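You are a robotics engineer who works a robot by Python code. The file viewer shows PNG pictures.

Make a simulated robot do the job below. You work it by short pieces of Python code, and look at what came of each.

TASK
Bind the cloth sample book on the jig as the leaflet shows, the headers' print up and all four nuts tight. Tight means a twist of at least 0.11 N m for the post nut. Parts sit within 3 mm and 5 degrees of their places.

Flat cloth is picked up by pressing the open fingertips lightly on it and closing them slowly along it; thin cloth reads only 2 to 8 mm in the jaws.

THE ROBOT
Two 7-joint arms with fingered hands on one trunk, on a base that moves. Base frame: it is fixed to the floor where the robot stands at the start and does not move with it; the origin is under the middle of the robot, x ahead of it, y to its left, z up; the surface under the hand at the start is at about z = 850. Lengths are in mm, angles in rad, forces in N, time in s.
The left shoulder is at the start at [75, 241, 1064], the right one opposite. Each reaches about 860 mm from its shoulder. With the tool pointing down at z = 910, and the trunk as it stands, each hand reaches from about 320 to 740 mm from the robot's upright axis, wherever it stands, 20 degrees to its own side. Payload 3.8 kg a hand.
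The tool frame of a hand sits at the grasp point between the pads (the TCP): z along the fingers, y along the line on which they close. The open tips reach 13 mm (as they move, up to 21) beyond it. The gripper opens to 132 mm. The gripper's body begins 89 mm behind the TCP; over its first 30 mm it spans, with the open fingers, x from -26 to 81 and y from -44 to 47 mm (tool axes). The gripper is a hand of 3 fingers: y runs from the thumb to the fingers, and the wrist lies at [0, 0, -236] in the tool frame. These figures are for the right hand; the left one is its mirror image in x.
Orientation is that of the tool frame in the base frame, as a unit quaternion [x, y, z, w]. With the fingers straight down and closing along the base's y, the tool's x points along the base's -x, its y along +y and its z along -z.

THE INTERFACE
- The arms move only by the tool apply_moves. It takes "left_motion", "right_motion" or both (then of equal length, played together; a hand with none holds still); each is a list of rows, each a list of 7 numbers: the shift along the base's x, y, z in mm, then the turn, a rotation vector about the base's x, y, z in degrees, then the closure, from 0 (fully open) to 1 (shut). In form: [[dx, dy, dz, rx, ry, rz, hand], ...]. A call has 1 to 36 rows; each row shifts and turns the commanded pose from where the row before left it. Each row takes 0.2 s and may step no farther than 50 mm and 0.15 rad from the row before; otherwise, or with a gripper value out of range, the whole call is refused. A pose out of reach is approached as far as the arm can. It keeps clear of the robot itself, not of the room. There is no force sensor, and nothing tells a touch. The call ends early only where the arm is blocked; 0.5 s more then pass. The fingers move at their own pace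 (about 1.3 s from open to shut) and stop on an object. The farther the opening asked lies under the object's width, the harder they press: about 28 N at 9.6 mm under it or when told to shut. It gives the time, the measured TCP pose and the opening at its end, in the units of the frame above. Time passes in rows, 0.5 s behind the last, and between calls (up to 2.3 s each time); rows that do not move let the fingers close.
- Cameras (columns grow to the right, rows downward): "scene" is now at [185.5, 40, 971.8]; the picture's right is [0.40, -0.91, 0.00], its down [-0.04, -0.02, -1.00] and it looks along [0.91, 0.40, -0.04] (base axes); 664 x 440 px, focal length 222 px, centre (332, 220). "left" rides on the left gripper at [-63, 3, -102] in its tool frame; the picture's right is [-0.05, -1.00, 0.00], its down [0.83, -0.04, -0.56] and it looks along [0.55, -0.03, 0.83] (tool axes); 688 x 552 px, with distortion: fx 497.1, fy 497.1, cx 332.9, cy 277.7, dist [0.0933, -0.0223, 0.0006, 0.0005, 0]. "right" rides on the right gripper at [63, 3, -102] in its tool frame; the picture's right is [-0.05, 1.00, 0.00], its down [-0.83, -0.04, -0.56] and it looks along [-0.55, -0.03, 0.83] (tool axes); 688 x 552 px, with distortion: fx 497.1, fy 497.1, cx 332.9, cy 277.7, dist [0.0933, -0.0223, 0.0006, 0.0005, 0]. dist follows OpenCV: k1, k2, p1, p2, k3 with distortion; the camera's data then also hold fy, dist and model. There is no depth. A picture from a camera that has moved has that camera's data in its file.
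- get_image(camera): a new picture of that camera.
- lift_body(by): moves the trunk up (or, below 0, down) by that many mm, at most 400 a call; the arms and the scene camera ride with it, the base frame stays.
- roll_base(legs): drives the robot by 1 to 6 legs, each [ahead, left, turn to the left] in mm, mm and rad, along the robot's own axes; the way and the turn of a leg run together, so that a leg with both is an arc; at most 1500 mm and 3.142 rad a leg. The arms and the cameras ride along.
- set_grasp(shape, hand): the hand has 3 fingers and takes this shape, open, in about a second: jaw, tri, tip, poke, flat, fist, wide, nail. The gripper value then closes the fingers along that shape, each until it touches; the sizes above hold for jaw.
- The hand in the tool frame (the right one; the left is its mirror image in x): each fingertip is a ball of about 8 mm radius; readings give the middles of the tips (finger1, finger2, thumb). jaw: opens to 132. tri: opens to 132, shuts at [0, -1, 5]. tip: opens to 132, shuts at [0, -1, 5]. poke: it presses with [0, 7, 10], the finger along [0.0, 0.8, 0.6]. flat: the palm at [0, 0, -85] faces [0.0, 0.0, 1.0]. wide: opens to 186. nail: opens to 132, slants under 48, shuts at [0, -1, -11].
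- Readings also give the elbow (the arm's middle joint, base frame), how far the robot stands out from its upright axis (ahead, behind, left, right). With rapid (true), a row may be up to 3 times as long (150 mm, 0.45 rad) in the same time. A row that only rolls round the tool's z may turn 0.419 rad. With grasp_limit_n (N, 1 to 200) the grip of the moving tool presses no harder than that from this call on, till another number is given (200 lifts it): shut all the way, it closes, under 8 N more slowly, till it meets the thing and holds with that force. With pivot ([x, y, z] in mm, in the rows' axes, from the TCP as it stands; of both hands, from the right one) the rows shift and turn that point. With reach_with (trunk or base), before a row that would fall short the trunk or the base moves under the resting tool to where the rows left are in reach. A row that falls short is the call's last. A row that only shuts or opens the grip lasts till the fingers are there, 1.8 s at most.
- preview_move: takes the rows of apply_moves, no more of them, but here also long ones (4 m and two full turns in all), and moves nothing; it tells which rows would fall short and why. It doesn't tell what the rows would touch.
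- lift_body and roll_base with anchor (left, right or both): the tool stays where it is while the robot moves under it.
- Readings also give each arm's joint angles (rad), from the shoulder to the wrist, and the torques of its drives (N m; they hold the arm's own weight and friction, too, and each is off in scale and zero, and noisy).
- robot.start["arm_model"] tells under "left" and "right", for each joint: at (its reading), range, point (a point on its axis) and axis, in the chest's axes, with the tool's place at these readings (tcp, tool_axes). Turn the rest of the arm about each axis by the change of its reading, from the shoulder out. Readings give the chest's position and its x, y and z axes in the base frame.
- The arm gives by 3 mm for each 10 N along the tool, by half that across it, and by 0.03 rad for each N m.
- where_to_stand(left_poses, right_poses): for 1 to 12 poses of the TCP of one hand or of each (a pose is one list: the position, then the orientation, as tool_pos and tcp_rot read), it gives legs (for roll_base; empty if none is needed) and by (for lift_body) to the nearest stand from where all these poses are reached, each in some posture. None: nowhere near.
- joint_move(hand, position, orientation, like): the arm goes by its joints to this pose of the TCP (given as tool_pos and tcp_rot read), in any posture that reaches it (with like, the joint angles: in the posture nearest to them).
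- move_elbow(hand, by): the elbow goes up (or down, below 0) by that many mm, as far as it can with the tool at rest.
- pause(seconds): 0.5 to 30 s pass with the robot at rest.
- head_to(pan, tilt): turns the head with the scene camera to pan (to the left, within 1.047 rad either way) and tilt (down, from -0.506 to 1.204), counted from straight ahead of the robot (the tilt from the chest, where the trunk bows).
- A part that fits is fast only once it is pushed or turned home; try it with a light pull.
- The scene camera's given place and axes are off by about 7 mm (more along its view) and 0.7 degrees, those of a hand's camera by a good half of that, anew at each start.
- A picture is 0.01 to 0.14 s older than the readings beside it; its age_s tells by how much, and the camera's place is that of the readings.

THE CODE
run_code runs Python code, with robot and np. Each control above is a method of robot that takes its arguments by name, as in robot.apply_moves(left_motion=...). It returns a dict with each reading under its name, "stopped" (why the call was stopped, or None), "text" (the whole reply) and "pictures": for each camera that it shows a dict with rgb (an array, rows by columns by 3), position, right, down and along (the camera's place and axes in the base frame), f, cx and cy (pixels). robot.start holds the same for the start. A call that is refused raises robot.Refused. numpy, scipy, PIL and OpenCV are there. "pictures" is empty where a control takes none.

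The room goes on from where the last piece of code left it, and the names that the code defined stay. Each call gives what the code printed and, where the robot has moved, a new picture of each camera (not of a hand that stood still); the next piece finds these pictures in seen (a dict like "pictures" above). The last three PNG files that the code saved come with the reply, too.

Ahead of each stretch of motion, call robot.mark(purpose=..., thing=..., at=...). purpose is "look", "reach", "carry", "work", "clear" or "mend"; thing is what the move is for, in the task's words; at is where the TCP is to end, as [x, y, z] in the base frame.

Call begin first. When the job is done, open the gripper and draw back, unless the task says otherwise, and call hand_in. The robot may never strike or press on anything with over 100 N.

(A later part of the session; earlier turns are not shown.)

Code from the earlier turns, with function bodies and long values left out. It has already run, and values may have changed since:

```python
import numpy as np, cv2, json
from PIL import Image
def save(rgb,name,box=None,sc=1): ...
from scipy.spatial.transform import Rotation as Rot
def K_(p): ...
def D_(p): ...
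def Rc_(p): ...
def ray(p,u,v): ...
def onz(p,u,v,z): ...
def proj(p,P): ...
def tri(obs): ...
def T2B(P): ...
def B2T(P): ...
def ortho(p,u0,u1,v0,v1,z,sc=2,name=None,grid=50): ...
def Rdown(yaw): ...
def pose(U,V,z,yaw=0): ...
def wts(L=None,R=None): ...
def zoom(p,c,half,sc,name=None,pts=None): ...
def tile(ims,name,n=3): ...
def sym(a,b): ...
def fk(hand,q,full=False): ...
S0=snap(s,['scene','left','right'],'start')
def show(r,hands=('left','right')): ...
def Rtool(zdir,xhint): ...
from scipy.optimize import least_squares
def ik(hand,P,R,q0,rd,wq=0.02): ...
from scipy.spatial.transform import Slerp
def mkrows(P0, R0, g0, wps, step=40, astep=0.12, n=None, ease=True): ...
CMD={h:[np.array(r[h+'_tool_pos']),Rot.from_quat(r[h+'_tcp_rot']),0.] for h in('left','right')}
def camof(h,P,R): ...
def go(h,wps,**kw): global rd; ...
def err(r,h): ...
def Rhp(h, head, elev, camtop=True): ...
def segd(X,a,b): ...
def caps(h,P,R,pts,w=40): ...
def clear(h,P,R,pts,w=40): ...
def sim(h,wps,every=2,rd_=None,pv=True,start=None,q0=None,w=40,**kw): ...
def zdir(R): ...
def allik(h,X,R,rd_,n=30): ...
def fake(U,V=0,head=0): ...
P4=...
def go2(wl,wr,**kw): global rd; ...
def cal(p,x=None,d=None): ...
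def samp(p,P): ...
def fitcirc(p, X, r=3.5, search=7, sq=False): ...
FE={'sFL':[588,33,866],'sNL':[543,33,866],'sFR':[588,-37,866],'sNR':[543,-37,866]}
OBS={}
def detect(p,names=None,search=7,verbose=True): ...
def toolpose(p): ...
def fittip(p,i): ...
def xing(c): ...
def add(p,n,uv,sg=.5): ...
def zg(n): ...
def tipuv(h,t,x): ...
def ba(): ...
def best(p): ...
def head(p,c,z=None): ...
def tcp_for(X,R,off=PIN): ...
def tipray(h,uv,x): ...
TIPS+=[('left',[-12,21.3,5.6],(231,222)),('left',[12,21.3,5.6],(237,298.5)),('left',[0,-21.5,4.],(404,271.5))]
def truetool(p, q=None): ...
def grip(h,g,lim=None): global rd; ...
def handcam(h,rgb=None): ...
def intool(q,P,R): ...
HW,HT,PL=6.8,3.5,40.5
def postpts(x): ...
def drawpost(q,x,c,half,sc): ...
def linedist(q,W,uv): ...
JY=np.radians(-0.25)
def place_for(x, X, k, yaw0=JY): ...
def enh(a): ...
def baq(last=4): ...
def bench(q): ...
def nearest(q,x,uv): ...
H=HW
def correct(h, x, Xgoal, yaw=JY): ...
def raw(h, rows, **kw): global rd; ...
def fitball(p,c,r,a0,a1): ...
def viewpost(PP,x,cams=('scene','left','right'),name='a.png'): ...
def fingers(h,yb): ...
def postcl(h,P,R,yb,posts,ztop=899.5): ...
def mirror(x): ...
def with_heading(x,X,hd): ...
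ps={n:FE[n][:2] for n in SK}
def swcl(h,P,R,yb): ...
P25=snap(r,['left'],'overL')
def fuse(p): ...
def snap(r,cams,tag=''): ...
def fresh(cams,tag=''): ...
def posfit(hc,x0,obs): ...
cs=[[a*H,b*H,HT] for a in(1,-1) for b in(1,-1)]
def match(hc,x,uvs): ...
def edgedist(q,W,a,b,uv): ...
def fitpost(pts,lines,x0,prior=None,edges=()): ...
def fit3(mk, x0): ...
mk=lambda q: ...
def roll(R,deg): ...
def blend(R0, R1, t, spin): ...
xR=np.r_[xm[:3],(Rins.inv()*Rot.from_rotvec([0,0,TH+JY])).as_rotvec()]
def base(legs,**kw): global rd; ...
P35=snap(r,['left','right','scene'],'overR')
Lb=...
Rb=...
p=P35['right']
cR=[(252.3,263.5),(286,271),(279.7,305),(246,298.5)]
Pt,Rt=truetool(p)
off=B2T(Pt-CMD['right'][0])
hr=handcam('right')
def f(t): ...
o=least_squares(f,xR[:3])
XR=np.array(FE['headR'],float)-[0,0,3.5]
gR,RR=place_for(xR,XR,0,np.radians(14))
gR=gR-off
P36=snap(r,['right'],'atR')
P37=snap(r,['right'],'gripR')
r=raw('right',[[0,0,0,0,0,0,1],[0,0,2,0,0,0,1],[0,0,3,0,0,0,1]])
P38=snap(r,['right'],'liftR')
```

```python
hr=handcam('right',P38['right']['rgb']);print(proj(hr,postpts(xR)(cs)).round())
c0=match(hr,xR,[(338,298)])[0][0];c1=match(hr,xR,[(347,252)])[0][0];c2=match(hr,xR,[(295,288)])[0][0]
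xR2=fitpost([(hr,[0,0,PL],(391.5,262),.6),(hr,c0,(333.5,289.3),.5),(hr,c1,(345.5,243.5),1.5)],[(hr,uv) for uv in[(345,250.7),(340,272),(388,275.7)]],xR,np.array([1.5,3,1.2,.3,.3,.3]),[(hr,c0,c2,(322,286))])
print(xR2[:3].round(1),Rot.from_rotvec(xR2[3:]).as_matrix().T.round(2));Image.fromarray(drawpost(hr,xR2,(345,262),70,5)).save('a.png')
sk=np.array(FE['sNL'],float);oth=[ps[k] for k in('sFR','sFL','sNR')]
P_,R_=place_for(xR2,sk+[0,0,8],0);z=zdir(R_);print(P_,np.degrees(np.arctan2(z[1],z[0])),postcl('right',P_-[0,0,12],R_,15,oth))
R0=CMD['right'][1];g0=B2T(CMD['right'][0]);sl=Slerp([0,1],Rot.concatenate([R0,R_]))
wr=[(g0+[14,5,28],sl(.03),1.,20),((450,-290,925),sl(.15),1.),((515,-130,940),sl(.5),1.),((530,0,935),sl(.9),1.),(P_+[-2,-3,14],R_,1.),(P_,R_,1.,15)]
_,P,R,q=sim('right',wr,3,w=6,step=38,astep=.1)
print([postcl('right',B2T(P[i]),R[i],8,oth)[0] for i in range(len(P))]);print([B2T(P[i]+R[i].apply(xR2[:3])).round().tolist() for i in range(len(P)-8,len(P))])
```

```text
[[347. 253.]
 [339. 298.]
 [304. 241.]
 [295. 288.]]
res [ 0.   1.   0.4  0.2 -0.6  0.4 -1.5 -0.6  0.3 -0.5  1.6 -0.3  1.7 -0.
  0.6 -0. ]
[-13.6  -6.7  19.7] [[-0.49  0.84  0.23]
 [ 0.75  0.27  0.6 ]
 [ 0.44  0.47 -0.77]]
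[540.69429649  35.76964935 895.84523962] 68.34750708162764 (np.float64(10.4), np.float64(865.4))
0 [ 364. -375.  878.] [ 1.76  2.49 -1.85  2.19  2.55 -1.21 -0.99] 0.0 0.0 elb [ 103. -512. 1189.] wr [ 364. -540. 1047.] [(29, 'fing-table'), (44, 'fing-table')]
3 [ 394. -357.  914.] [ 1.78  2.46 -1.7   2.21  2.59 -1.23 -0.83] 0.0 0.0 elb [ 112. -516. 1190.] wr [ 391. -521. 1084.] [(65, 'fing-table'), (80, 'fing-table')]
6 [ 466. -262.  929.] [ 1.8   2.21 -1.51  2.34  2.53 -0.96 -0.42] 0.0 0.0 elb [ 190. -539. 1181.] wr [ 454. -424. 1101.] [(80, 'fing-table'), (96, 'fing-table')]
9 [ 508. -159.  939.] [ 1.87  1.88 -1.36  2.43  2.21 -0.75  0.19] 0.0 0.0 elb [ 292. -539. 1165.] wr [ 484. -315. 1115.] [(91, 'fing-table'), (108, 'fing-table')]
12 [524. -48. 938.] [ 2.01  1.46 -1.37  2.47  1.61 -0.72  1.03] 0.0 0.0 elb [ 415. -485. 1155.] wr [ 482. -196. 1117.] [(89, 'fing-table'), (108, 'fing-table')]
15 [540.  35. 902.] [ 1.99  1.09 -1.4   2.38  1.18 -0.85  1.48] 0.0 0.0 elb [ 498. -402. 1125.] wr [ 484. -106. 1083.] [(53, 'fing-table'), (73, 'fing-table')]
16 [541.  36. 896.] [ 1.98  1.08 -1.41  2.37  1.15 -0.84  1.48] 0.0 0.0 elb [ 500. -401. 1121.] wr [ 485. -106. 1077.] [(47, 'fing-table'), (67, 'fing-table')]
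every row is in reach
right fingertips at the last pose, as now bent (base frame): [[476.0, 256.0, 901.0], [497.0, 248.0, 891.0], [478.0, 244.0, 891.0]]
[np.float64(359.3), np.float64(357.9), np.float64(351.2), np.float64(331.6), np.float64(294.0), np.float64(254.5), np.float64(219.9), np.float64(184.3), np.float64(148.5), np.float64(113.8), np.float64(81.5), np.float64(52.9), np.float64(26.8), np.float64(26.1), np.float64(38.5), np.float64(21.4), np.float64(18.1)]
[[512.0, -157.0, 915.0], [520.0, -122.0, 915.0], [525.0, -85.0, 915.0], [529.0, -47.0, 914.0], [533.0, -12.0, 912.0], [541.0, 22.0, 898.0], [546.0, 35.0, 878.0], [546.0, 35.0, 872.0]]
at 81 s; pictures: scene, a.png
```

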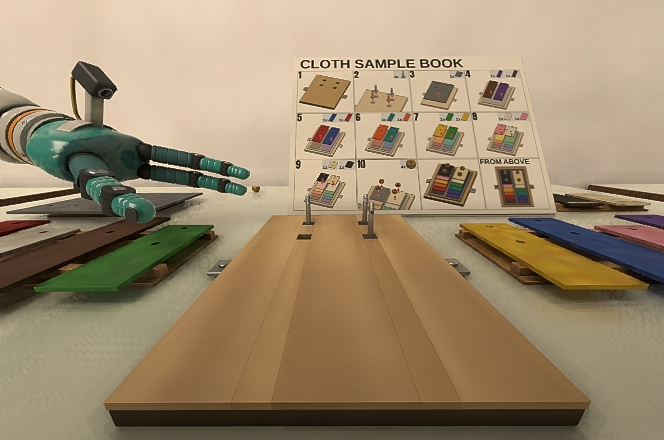

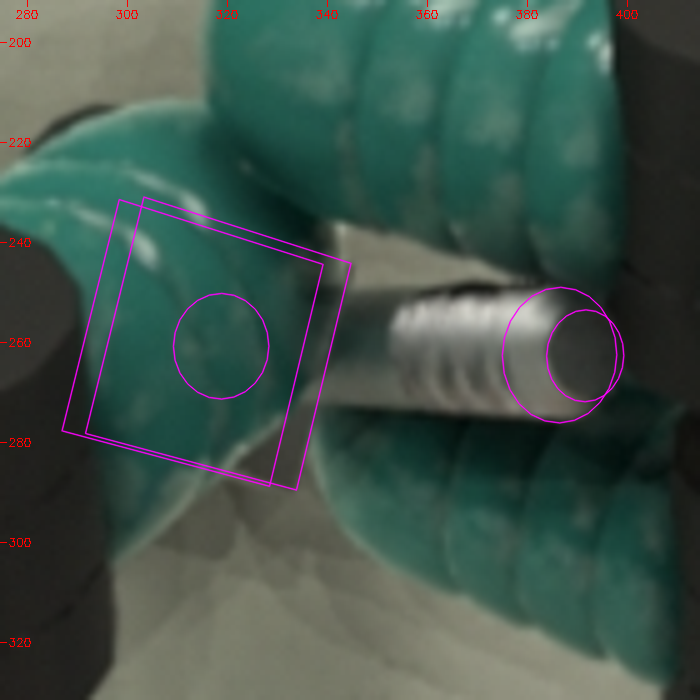

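```python
r=go('right',wr,step=38,astep=.1);print(r['right_fingertips']);P39=snap(r,['left','right','scene'],'overNL')
for c in('left','scene'): detect(P39[c],['sNL','greenF','greenN'],3.5)
def viewpost(PP,x,hold,name='a.png'):
    ims=[];obs='left' if hold=='right' else 'right'
    for c in('scene',hold,obs):
        q=bench(best(PP[c]));hf={'scene':16,hold:48,obs:24}[c];sc={'scene':18,hold:6,obs:12}[c]
        cc=proj(q,postpts(x)([0,0,0 if c!=hold else 14]))[0]
        ims+=[enh(zoom(q,cc,hf,sc)),drawpost(q,x,cc,hf,sc)]
    tile(ims[0::2]+ims[1::2],name,3)
baq(3);x=np.r_[np.array(FE['sNL'],float)+[0,0,8],0,0,JY];viewpost(P39,x,'right')
```

```text
right at [542.   33.7 897.2] err [ 1.3 -2.   1.4] [ 0.35  0.01 -0.06] w 0.3 q [1.958, 1.082, -1.382, 2.37, 1.159, -0.853, 1.47] t 84.9
[[12.5, 4.1, 3.0], [-12.4, 8.6, 4.5], [0.0, -6.2, 2.9]]
81 left overNL sNL(545.9,36.3 r7.54 e0.22) greenF(570.7,179.0 r3.71 e0.03) greenN(525.9,179.2 r3.68 e0.04)
83 scene overNL sNL(545.9,35.8 r7.23 e0.25)
77 scene overR 1 rms 0.01 d [ 0.02  0.17 -0.01 -0.01  0.   -0.  ]
81 left overNL 3 rms 0.05 d [-0.44 -0.55 -0.13 -0.02 -0.01  0.01]
83 scene overNL 1 rms 0.02 d [ 0.24 -0.13  0.04  0.01  0.01 -0.  ]
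scene [ -6.28  -3.25 -10.71  -0.49  -0.21   0.15]
left [ 2.33 -4.15 -2.04  0.    0.42  0.28]
right [-1.01  1.23 -0.45 -0.08  0.44 -0.  ]
{'nut': 863.9, 'head': 852.86, 'tip': 889.9, 'board': 866.0, 'jig': 863.6, 'hdr': 865.19, 'sw': 865.47} {'sFL': [591.44, 35.4], 'sNL': [546.35, 35.51], 'sFR': [591.23, -34.56], 'sNR': [546.16, -34.43]}
at 85 s; pictures: scene, right, a.png
```

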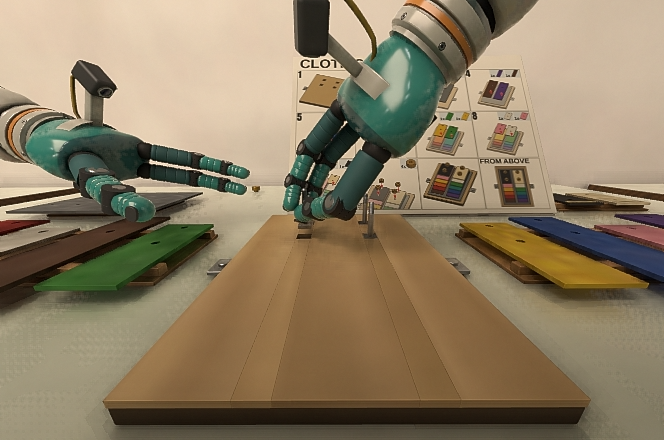

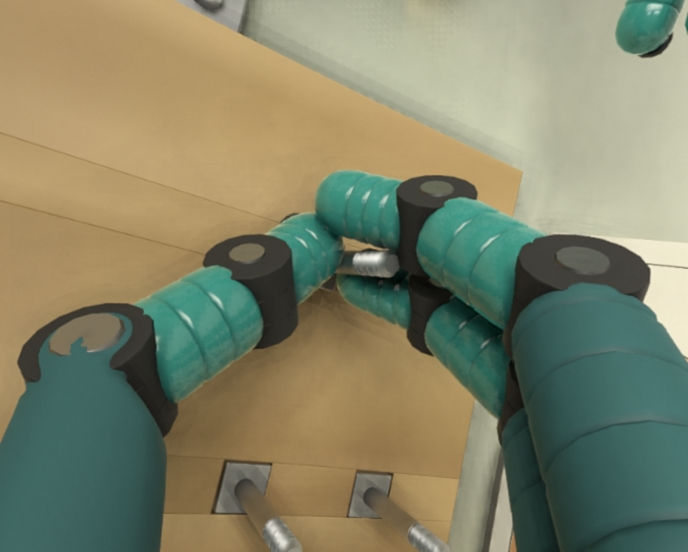

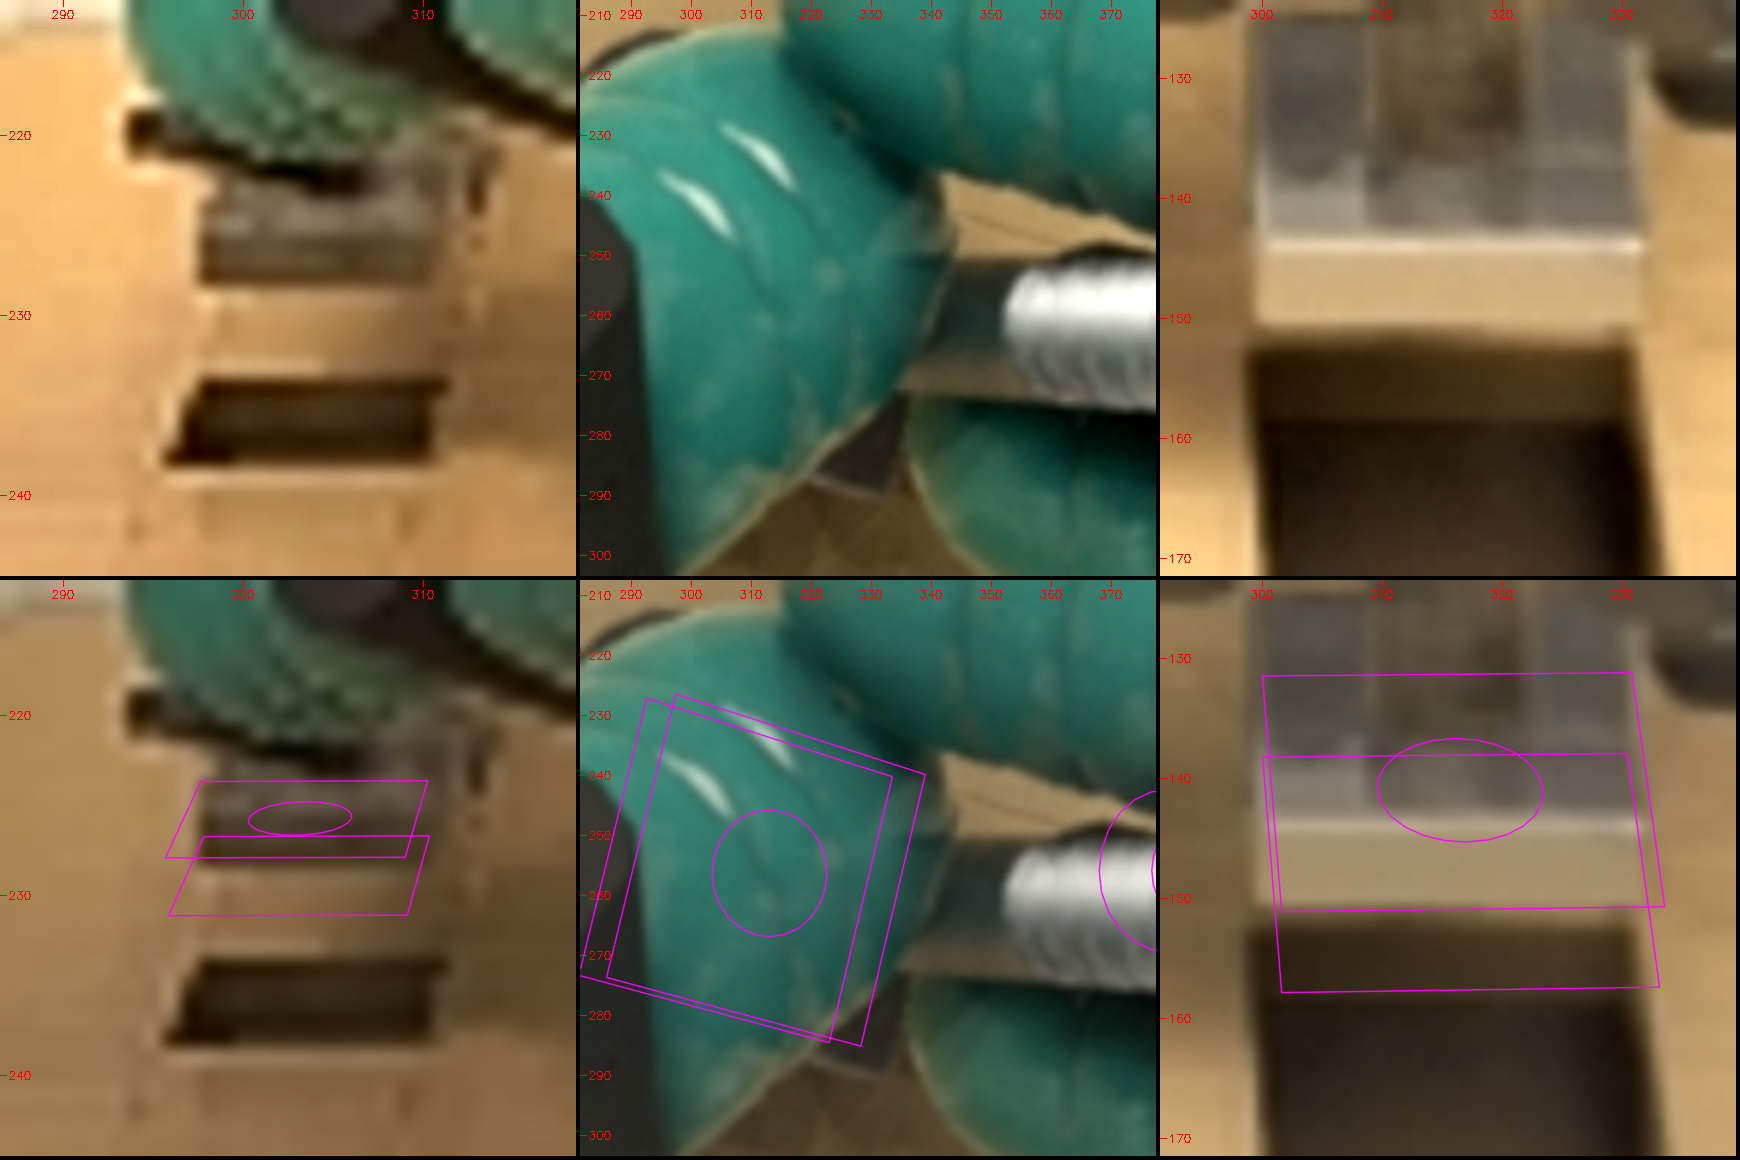

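```python
qo,qs,ql=[bench(best(P39[c])) for c in('left','scene','right')]
ch=match(ql,x,[(328,285)])[0][0]
mk=lambda q:([(qo,[H,H,0],(299.7,150.7),.4),(qo,[-H,H,0],(331.6,150.6),.4),(qo,[H,H,HT],(299.7,143.7),.4),(qo,[-H,H,HT],(331.8,143.6),.4),
(qs,[-H,H,0],(297.6,228.3),.3),(qs,[-H,-H,0],(310.5,228.3),.3),(qs,[-H,H,HT],(297.6,225.4),.4),(qs,[-H,-H,HT],(310.5,225.4),.4),(q,ch,(332.5,290.2),.6),(q,[0,0,PL],(391,263),1.2)],
[(qo,(308.6,130)),(qo,(322.2,130))]+[(q,uv) for uv in[(345,250.8),(338,272.4),(375,275.7)]])
x=fit3(mk,x);sk=np.array(FE['sNL'],float);print((x[:3]-sk).round(2),np.degrees(x[3:]).round(1))
Pn,Rn=correct('right',x,sk+[0,0,1.5])
r=go('right',[(Pn+[0,0,3],Rn,1.),(Pn,Rn,1.)],n=3);P40=snap(r,['left','right','scene'],'overNL2')
tile([enh(zoom(P40['scene'],(304,233),16,20)),enh(zoom(P39['scene'],(304,233),16,20)),enh(zoom(P40['left'],(316,158),27,12)),enh(zoom(P39['left'],(316,158),27,12))],'a.png',2)
```

```text
res [-0.3 -0.5  0.4  0.5 -0.5 -0.  -0.5  0.4 -0.3  0.5 -0.2 -1.1  1.   0.1
  1.4 -1.2 -0.  -0.1  0.2 -0.1  0.2  0.3  0.1 -0.8  0.6 -1.1 -1.1  0.2]
[ 0.54 -1.62 10.46] [ 0.4  0.  -1.1]
right at [541.4  35.  887.9] err [ 1.3 -2.5  1. ] [ 0.26  0.09 -0.1 ] w 0.3 q [1.943, 1.07, -1.393, 2.363, 1.143, -0.85, 1.454] t 85.6
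at 86 s; pictures: scene, right, a.png
```

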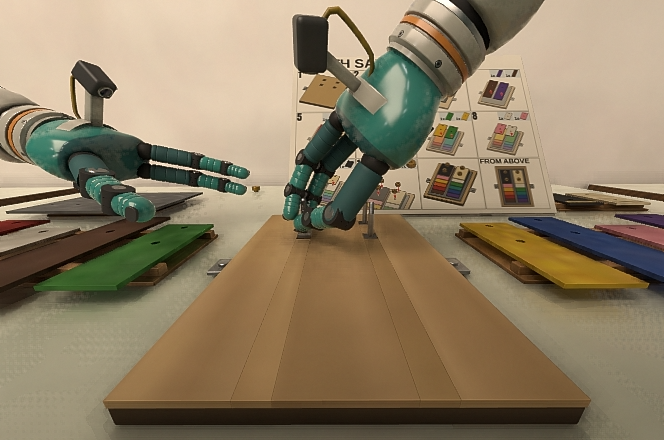

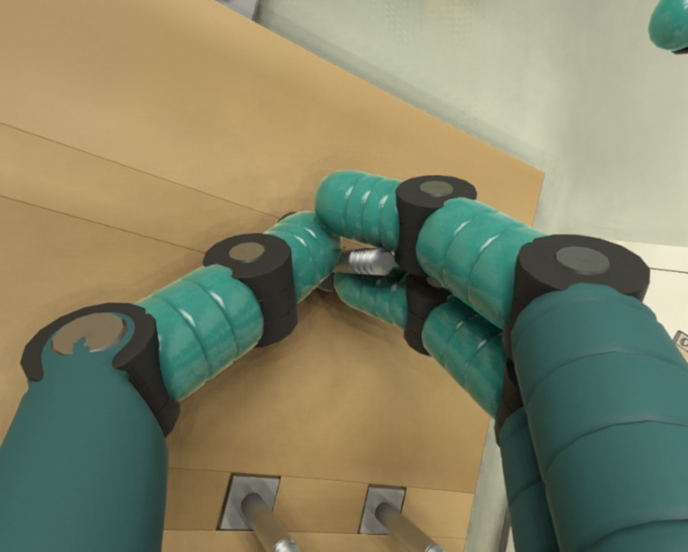

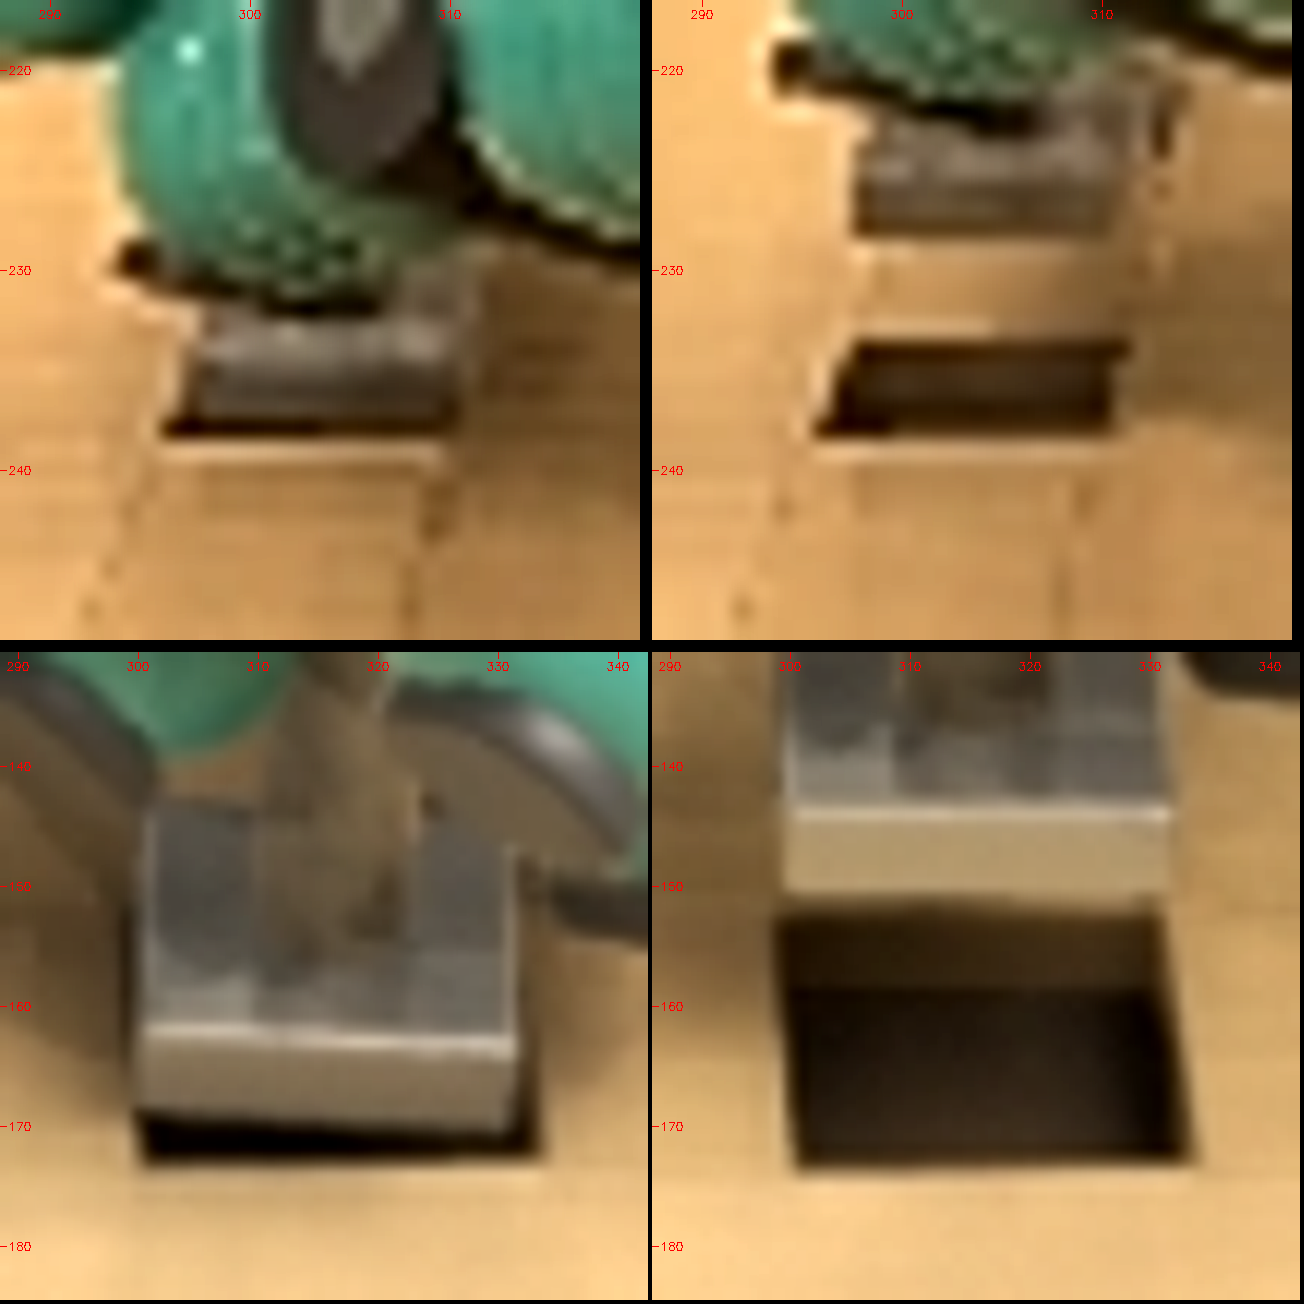

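```python
add(P40['left'],'sNL',xing([(298.6,152.3),(331.0,151.9),(334.0,172.8),(300.2,173.4)]),.3);detect(P40['left'],['greenF','greenN'],3)
OBS[(P40['scene']['id'],'sNL')]=OBS[(P39['scene']['id'],'sNL')];baq(2)
qo,qs,ql=[bench(best(P40[c])) for c in('left','scene','right')]
zoom(P40['right'],(355,265),50,7,'b.png')
mk=lambda q:([(qo,[H,H,0],(299.7,168.6),.4),(qo,[-H,H,0],(331,170.7),.4),(qo,[H,H,HT],(300.2,161.7),.4),(qo,[-H,H,HT],(331.6,163.4),.4),(qo,[H,-H,HT],(300.9,142.6),.5),
(qs,[-H,H,0],(297.3,237.3),.4),(qs,[-H,-H,0],(310.3,237.3),.4),(q,ch,(330.5,291),1.5),(q,[0,0,PL],(390,262),2)],[(qo,(310,146))])
x=fit3(mk,np.r_[FE['sNL'],0,0,0]);sk=np.array(FE['sNL'],float);print((x[:3]-sk).round(2),np.degrees(x[3:]).round(1))
Image.fromarray(drawpost(qo,x,(316,155),27,12)).save('a.png')
```

```text
84 left overNL2 greenF(570.7,178.9 r3.70 e0.04) greenN(525.9,179.1 r3.68 e0.04)
84 left overNL2 3 rms 0.02 d [-0.39 -0.33 -0.21  0.01 -0.02 -0.01]
86 scene overNL2 1 rms 0.01 d [ 0.14 -0.1   0.03  0.01  0.01  0.  ]
scene [ -6.3   -3.22 -10.77  -0.48  -0.21   0.15]
left [ 2.35 -4.16 -2.09  0.    0.41  0.28]
right [-1.01  1.23 -0.48 -0.08  0.45 -0.01]
{'nut': 863.88, 'head': 852.87, 'tip': 889.91, 'board': 866.0, 'jig': 863.58, 'hdr': 865.17, 'sw': 865.46} {'sFL': [591.41, 35.43], 'sNL': [546.32, 35.53], 'sFR': [591.2, -34.55], 'sNR': [546.13, -34.42]}
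res [-0.1 -0.5 -0.2  1.2 -0.6 -0.5 -1.8  0.4  0.8 -0.6  0.7  0.5 -0.3 -1.
  0.7 -1.1  1.3  0.4  0.5 -0.6 -0.3 -0.9]
[ 0.08 -1.12  0.84] [-0.5 -1.3 -4.6]
at 86 s; pictures: b.png, a.png
```

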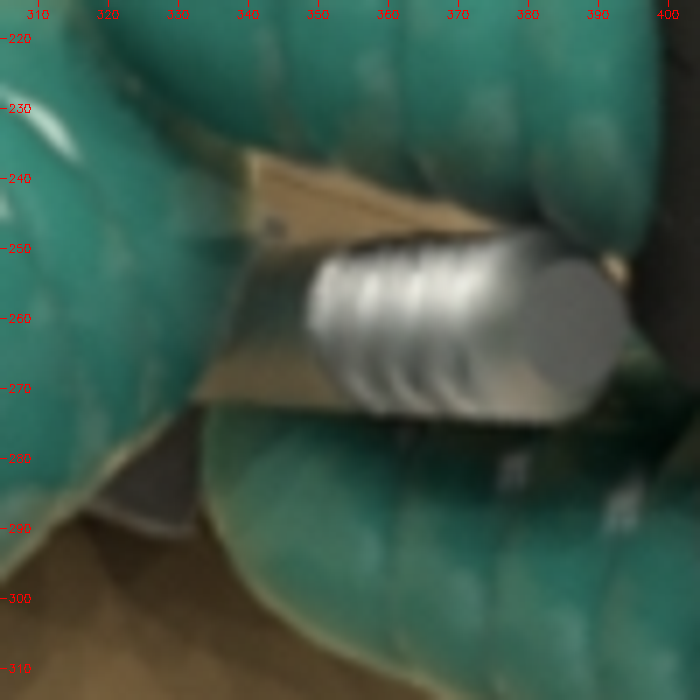

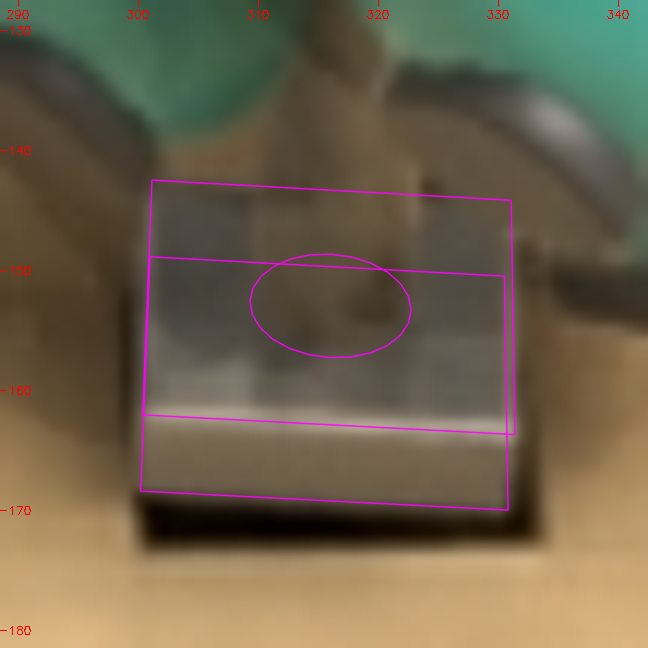

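```python
Pn,Rn=correct('right',x,sk+[0,0,1.2])
r=go('right',[(Pn,Rn,1.)],n=2);P41=snap(r,['left','right','scene'],'overNL3')
x=np.r_[sk+[0,0,1.2],0,0,JY]
qo2=dict(qo);qo2['rgb']=P41['left']['rgb'];qs2=dict(qs);qs2['rgb']=P41['scene']['rgb']
tile([enh(zoom(P41['scene'],(304,233),16,20)),drawpost(qs2,x,(304,233),16,20),enh(zoom(P41['left'],(316,158),27,12)),drawpost(qo2,x,(316,158),27,12)],'a.png',2)
```

```text
right at [541.2  35.5 887.7] err [ 0.8 -2.4  0.3] [ 0.36  0.28 -0.11] w 0.3 q [1.948, 1.089, -1.405, 2.32, 1.272, -0.778, 1.286] t 86.4
at 86 s; pictures: scene, right, a.png
```

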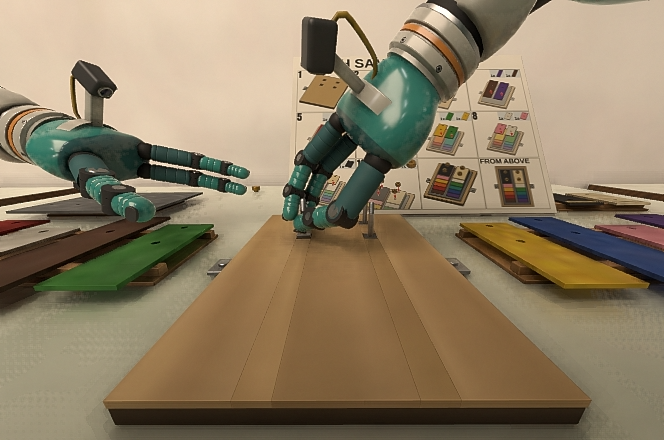

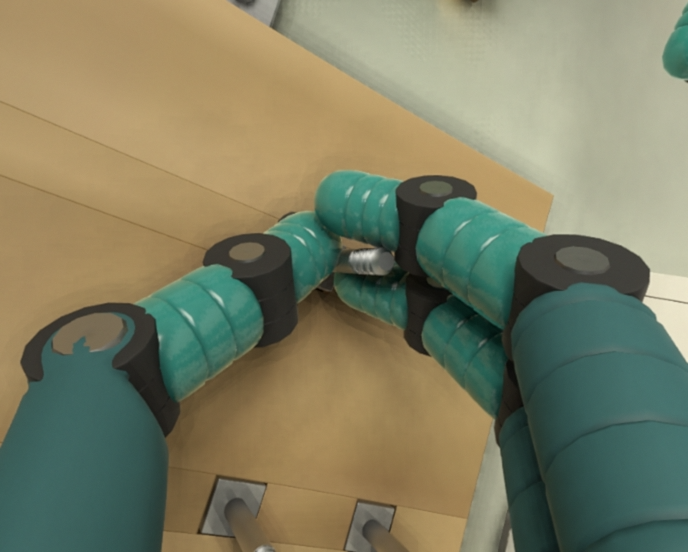

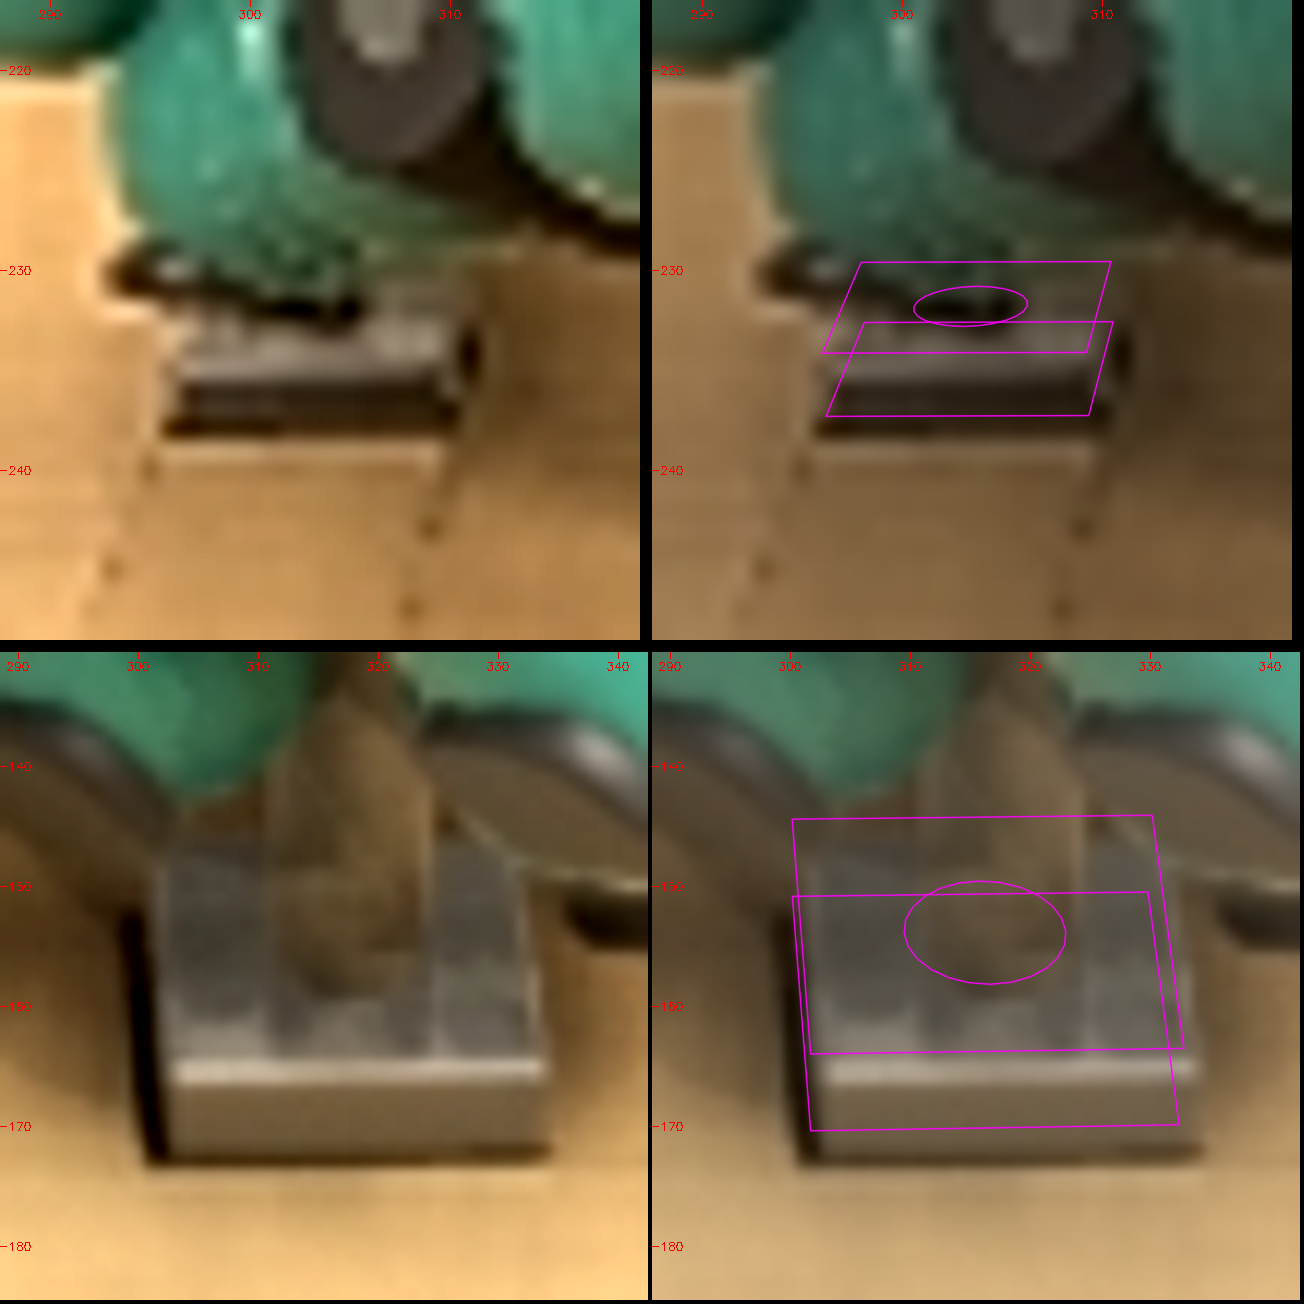

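```python
r=raw('right',[[.45,.1,0,0,0,0,1],[0,0,0,0,0,0,1],[0,0,-1.4,0,0,0,1],[0,0,-1.4,0,0,0,1]]);P42=snap(r,['left','right','scene'],'inNL')
tile([enh(zoom(P42['scene'],(304,233),16,20)),enh(zoom(P42['left'],(316,158),27,12))],'a.png',2)
```

```text
right at [541.6  36.6 884.9] err [ 0.8 -1.4  0.3] [ 0.29  0.2  -0.15] w 0.3 q [1.943, 1.084, -1.405, 2.318, 1.26, -0.78, 1.292] t 87.3
at 87 s; pictures: scene, a.png
```

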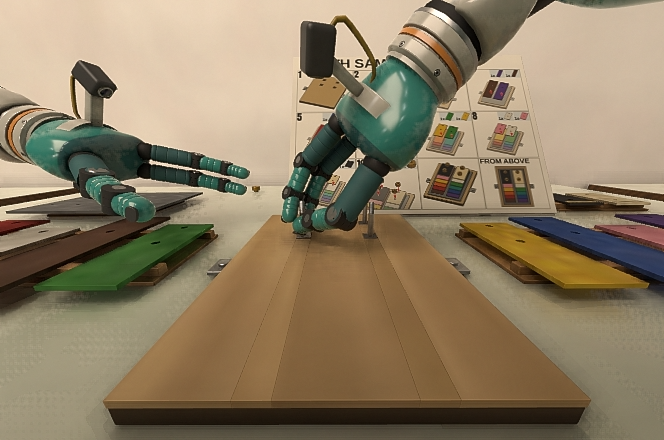

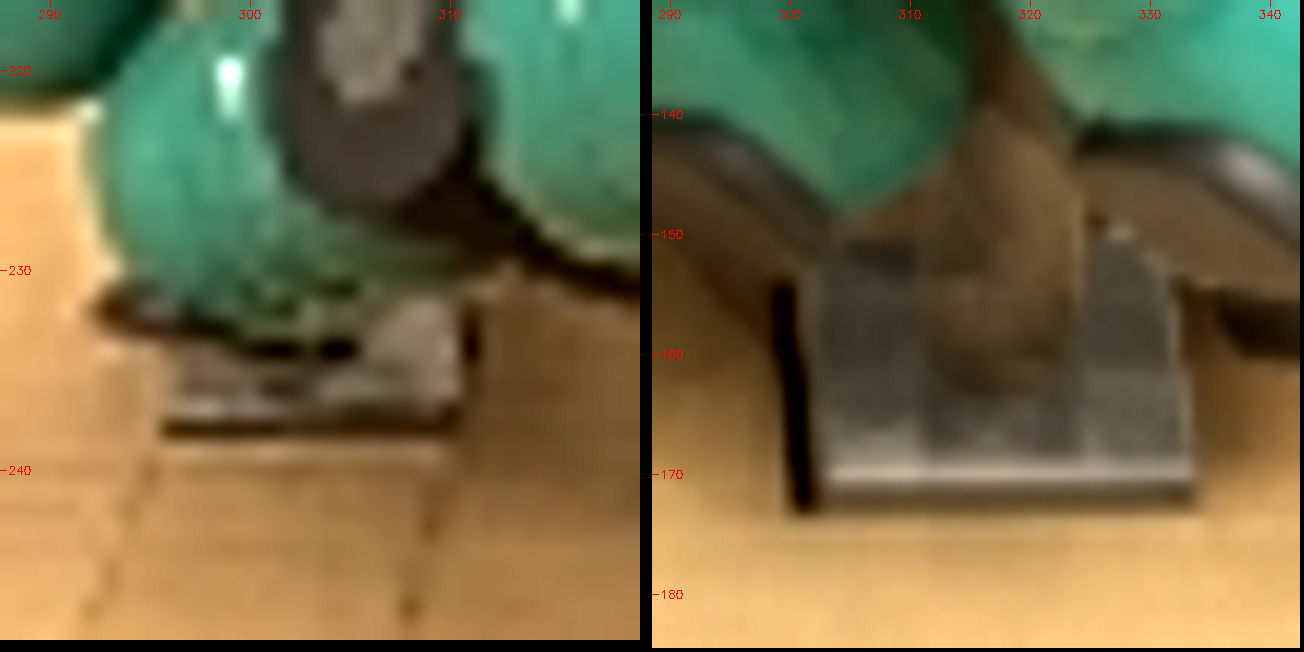

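```python
robot.mark(purpose="work",thing="post",at=list(CMD['right'][0]+[0,0,-1.9]))
r=raw('right',[[.3,-.1,-1.9,0,0,0,1]])
robot.mark(purpose="clear",thing="post",at=list(CMD['right'][0]+[0,0,52]))
r=raw('right',[[0,0,0,0,0,0,.94],[0,0,2.5,0,0,0,.92],[0,0,6,0,0,0,.9],[0,0,13,0,0,0,.89],[0,0,17,0,0,0,.89],[0,0,13.5,0,0,0,.89]])
P43=snap(r,['left','right','scene'],'relNL')
zoom(P43['left'],(265,95),(100,95),5,'a.png');
ortho(best(P4['left']),620,850,230,520,866,4,'b.png',25);
```

```text
right at [541.2  36.6 883.4] err [ 0.1 -1.4  0.7] [ 0.29  0.2  -0.15] w 0.3 q [1.937, 1.082, -1.407, 2.318, 1.253, -0.778, 1.293] t 87.8
right at [541.   35.9 935.1] err [-0.2 -2.   0.4] [ 0.22  0.12 -0.18] w 14.6 q [2.044, 1.124, -1.353, 2.313, 1.442, -0.812, 1.237] t 90.0
at 90 s; pictures: scene, right, a.png, b.png
```

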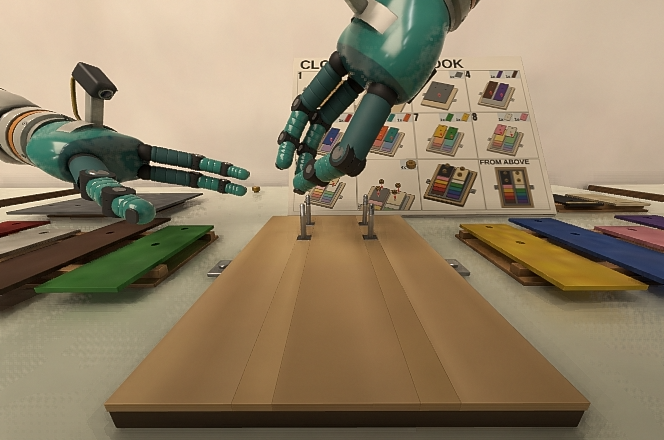

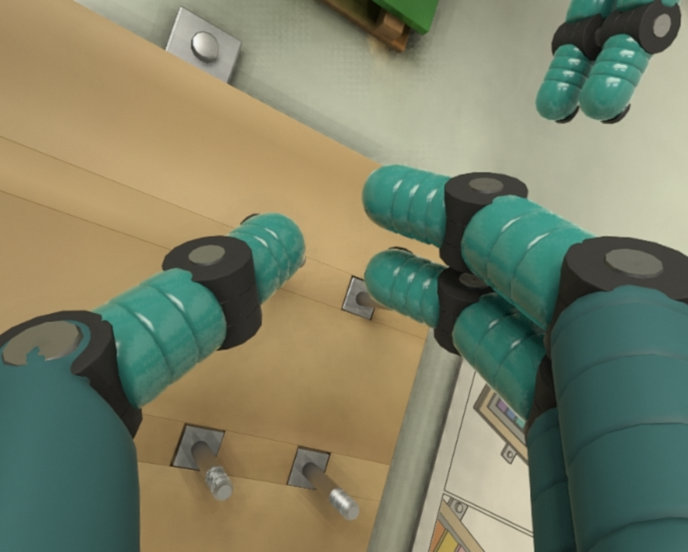

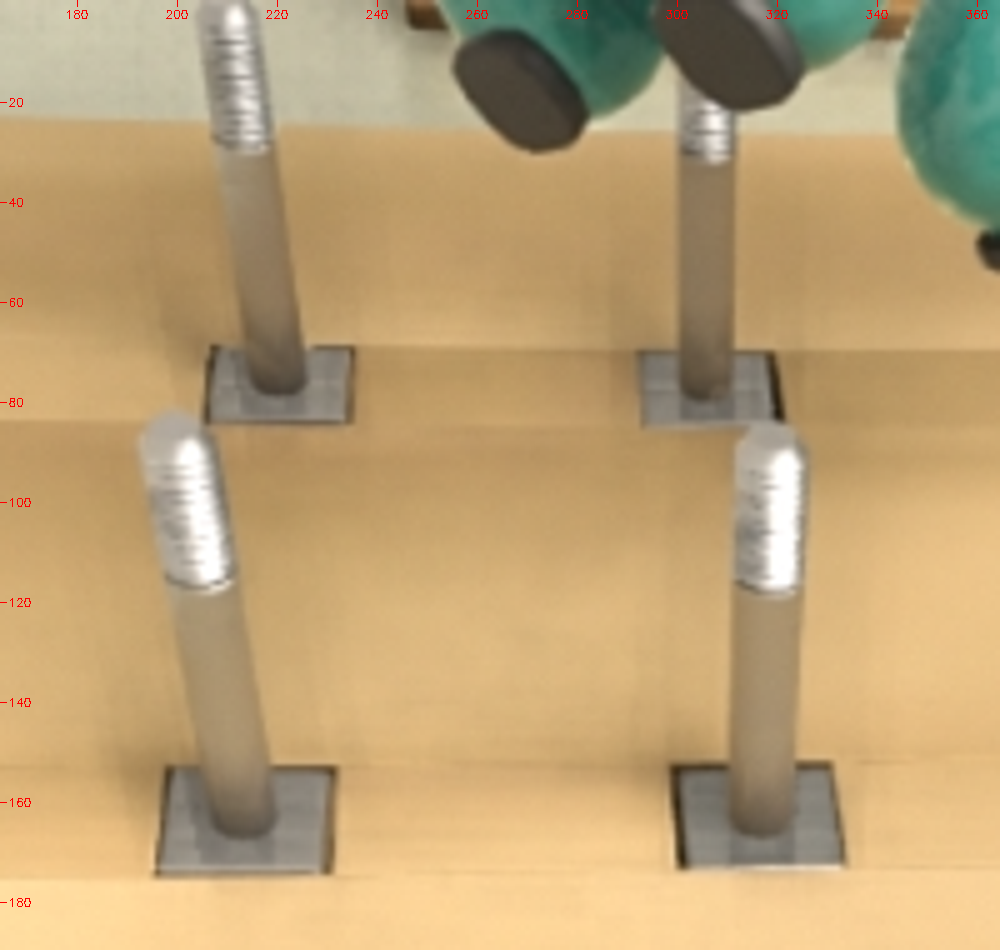

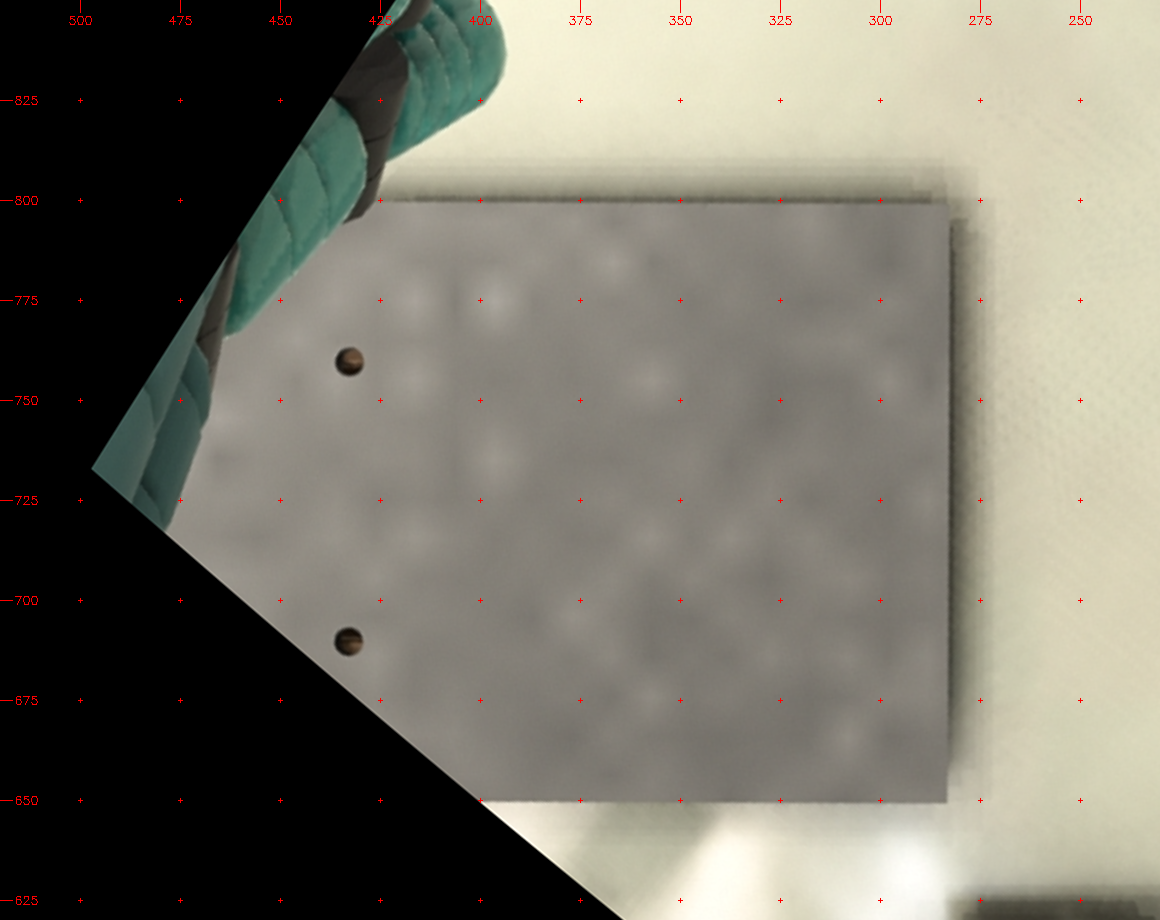

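```python
RV={h:Rhp(h,np.degrees(JY),90,False) for h in('left','right')}
Rb_=Rhp('left',90,90,False)
R0=CMD['left'][1];R1=CMD['right'][1]
wl=[((610,220,950),blend(R0,Rb_,.45,0),0.),((724.5,375,945),Rb_,0.)]
wr=[((545,-80,965),blend(R1,RV['right'],.35,-90),.7),((545,-280,960),blend(R1,RV['right'],.8,-90),.55),((535,-405,930),RV['right'],.52)]
_=sim('left',wl,4,w=132,pv=False);_=sim('right',wr,4,w=60,pv=False)
robot.mark(purpose="reach",thing="grey back board",at=list(T2B([724.5,392,866])))
r=go2(wl,wr)
r=robot.set_grasp(shape='wide',hand='left');rd=r;print(r['left_fingertips'],r['left_grip_width'],r['right_fingertips'])
P44=snap(r,['left','right','scene'],'overBoard')
```

```text
0 [553. 142. 912.] [ 0.8   1.42 -0.44  1.98  2.59 -0.98  0.15] 0.0 0.0 elb [ 332.  537. 1007.] wr [576. 366. 985.] [(49, 'fing-table'), (53, 'wrist-table')]
4 [590. 193. 946.] [ 1.15  1.55 -0.54  1.9   2.35 -1.21  0.5 ] 0.0 0.0 elb [ 358.  533. 1073.] wr [ 608.  371. 1100.] [(94, 'fing-table'), (101, 'tip-leaf')]
8 [652. 277. 950.] [ 1.51  1.45 -0.71  1.66  1.98 -1.62  0.62] 0.0 0.0 elb [ 405.  506. 1091.] wr [ 660.  368. 1167.] [(112, 'fing-table'), (121, 'fing-table')]
12 [724. 375. 945.] [ 1.73  1.31 -0.9   1.32  1.57 -1.84  0.43] 0.0 0.0 elb [ 451.  468. 1103.] wr [ 724.  375. 1181.] [(117, 'fing-table'), (117, 'fing-table')]
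0 [541.  38. 935.] [ 2.05  1.11 -1.35  2.31  1.44 -0.82  1.24] 0.0 0.0 elb [ 494. -406. 1144.] wr [ 502. -108. 1116.] [(74, 'fing-table'), (102, 'tip-leaf')]
4 [545. -74. 965.] [ 2.1   1.37 -1.27  2.29  1.86 -1.09  0.53] 0.0 0.0 elb [ 437. -464. 1171.] wr [ 518. -176. 1176.] [(111, 'fing-table'), (120, 'tip-leaf')]
8 [ 545. -230.  962.] [ 2.05  1.68 -1.26  2.21  2.   -1.4  -0.24] 0.0 0.0 elb [ 355. -518. 1173.] wr [ 535. -280. 1193.] [(122, 'fing-table'), (124, 'tip-leaf')]
12 [ 537. -386.  936.] [ 1.95  1.93 -1.34  2.1   1.89 -1.53 -0.91] 0.0 0.0 elb [ 278. -541. 1172.] wr [ 536. -391. 1172.] [(107, 'fing-table'), (109, 'fing-table')]
13 [ 535. -405.  930.] [ 1.93  1.95 -1.36  2.09  1.86 -1.52 -0.99] 0.0 0.0 elb [ 270. -543. 1172.] wr [ 535. -405. 1166.] [(102, 'fing-table'), (102, 'fing-table')]
left at [725.4 371.2 945.1] err [ 0.9 -3.8  0.1] [-0.38  0.16 -0.12] w 132.0 q [1.721, 1.288, -0.878, 1.309, 1.555, -1.847, 0.433] t 93.1
right at [ 534.5 -406.2  931.8] err [-0.5 -1.2  1.8] [ 0.11 -0.02 -0.06] w 62.7 q [1.857, 1.96, -1.293, 2.084, 1.873, -1.518, -1.004] t 93.1
[[-12.9, 101.0, -12.5], [12.3, 101.9, -11.9], [-0.4, -102.2, -15.4]] 185.6 [[11.7, 38.5, 4.7], [-12.2, 40.0, 5.3], [-0.7, -40.0, 4.3]]
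at 94 s; pictures: scene, right, left
```

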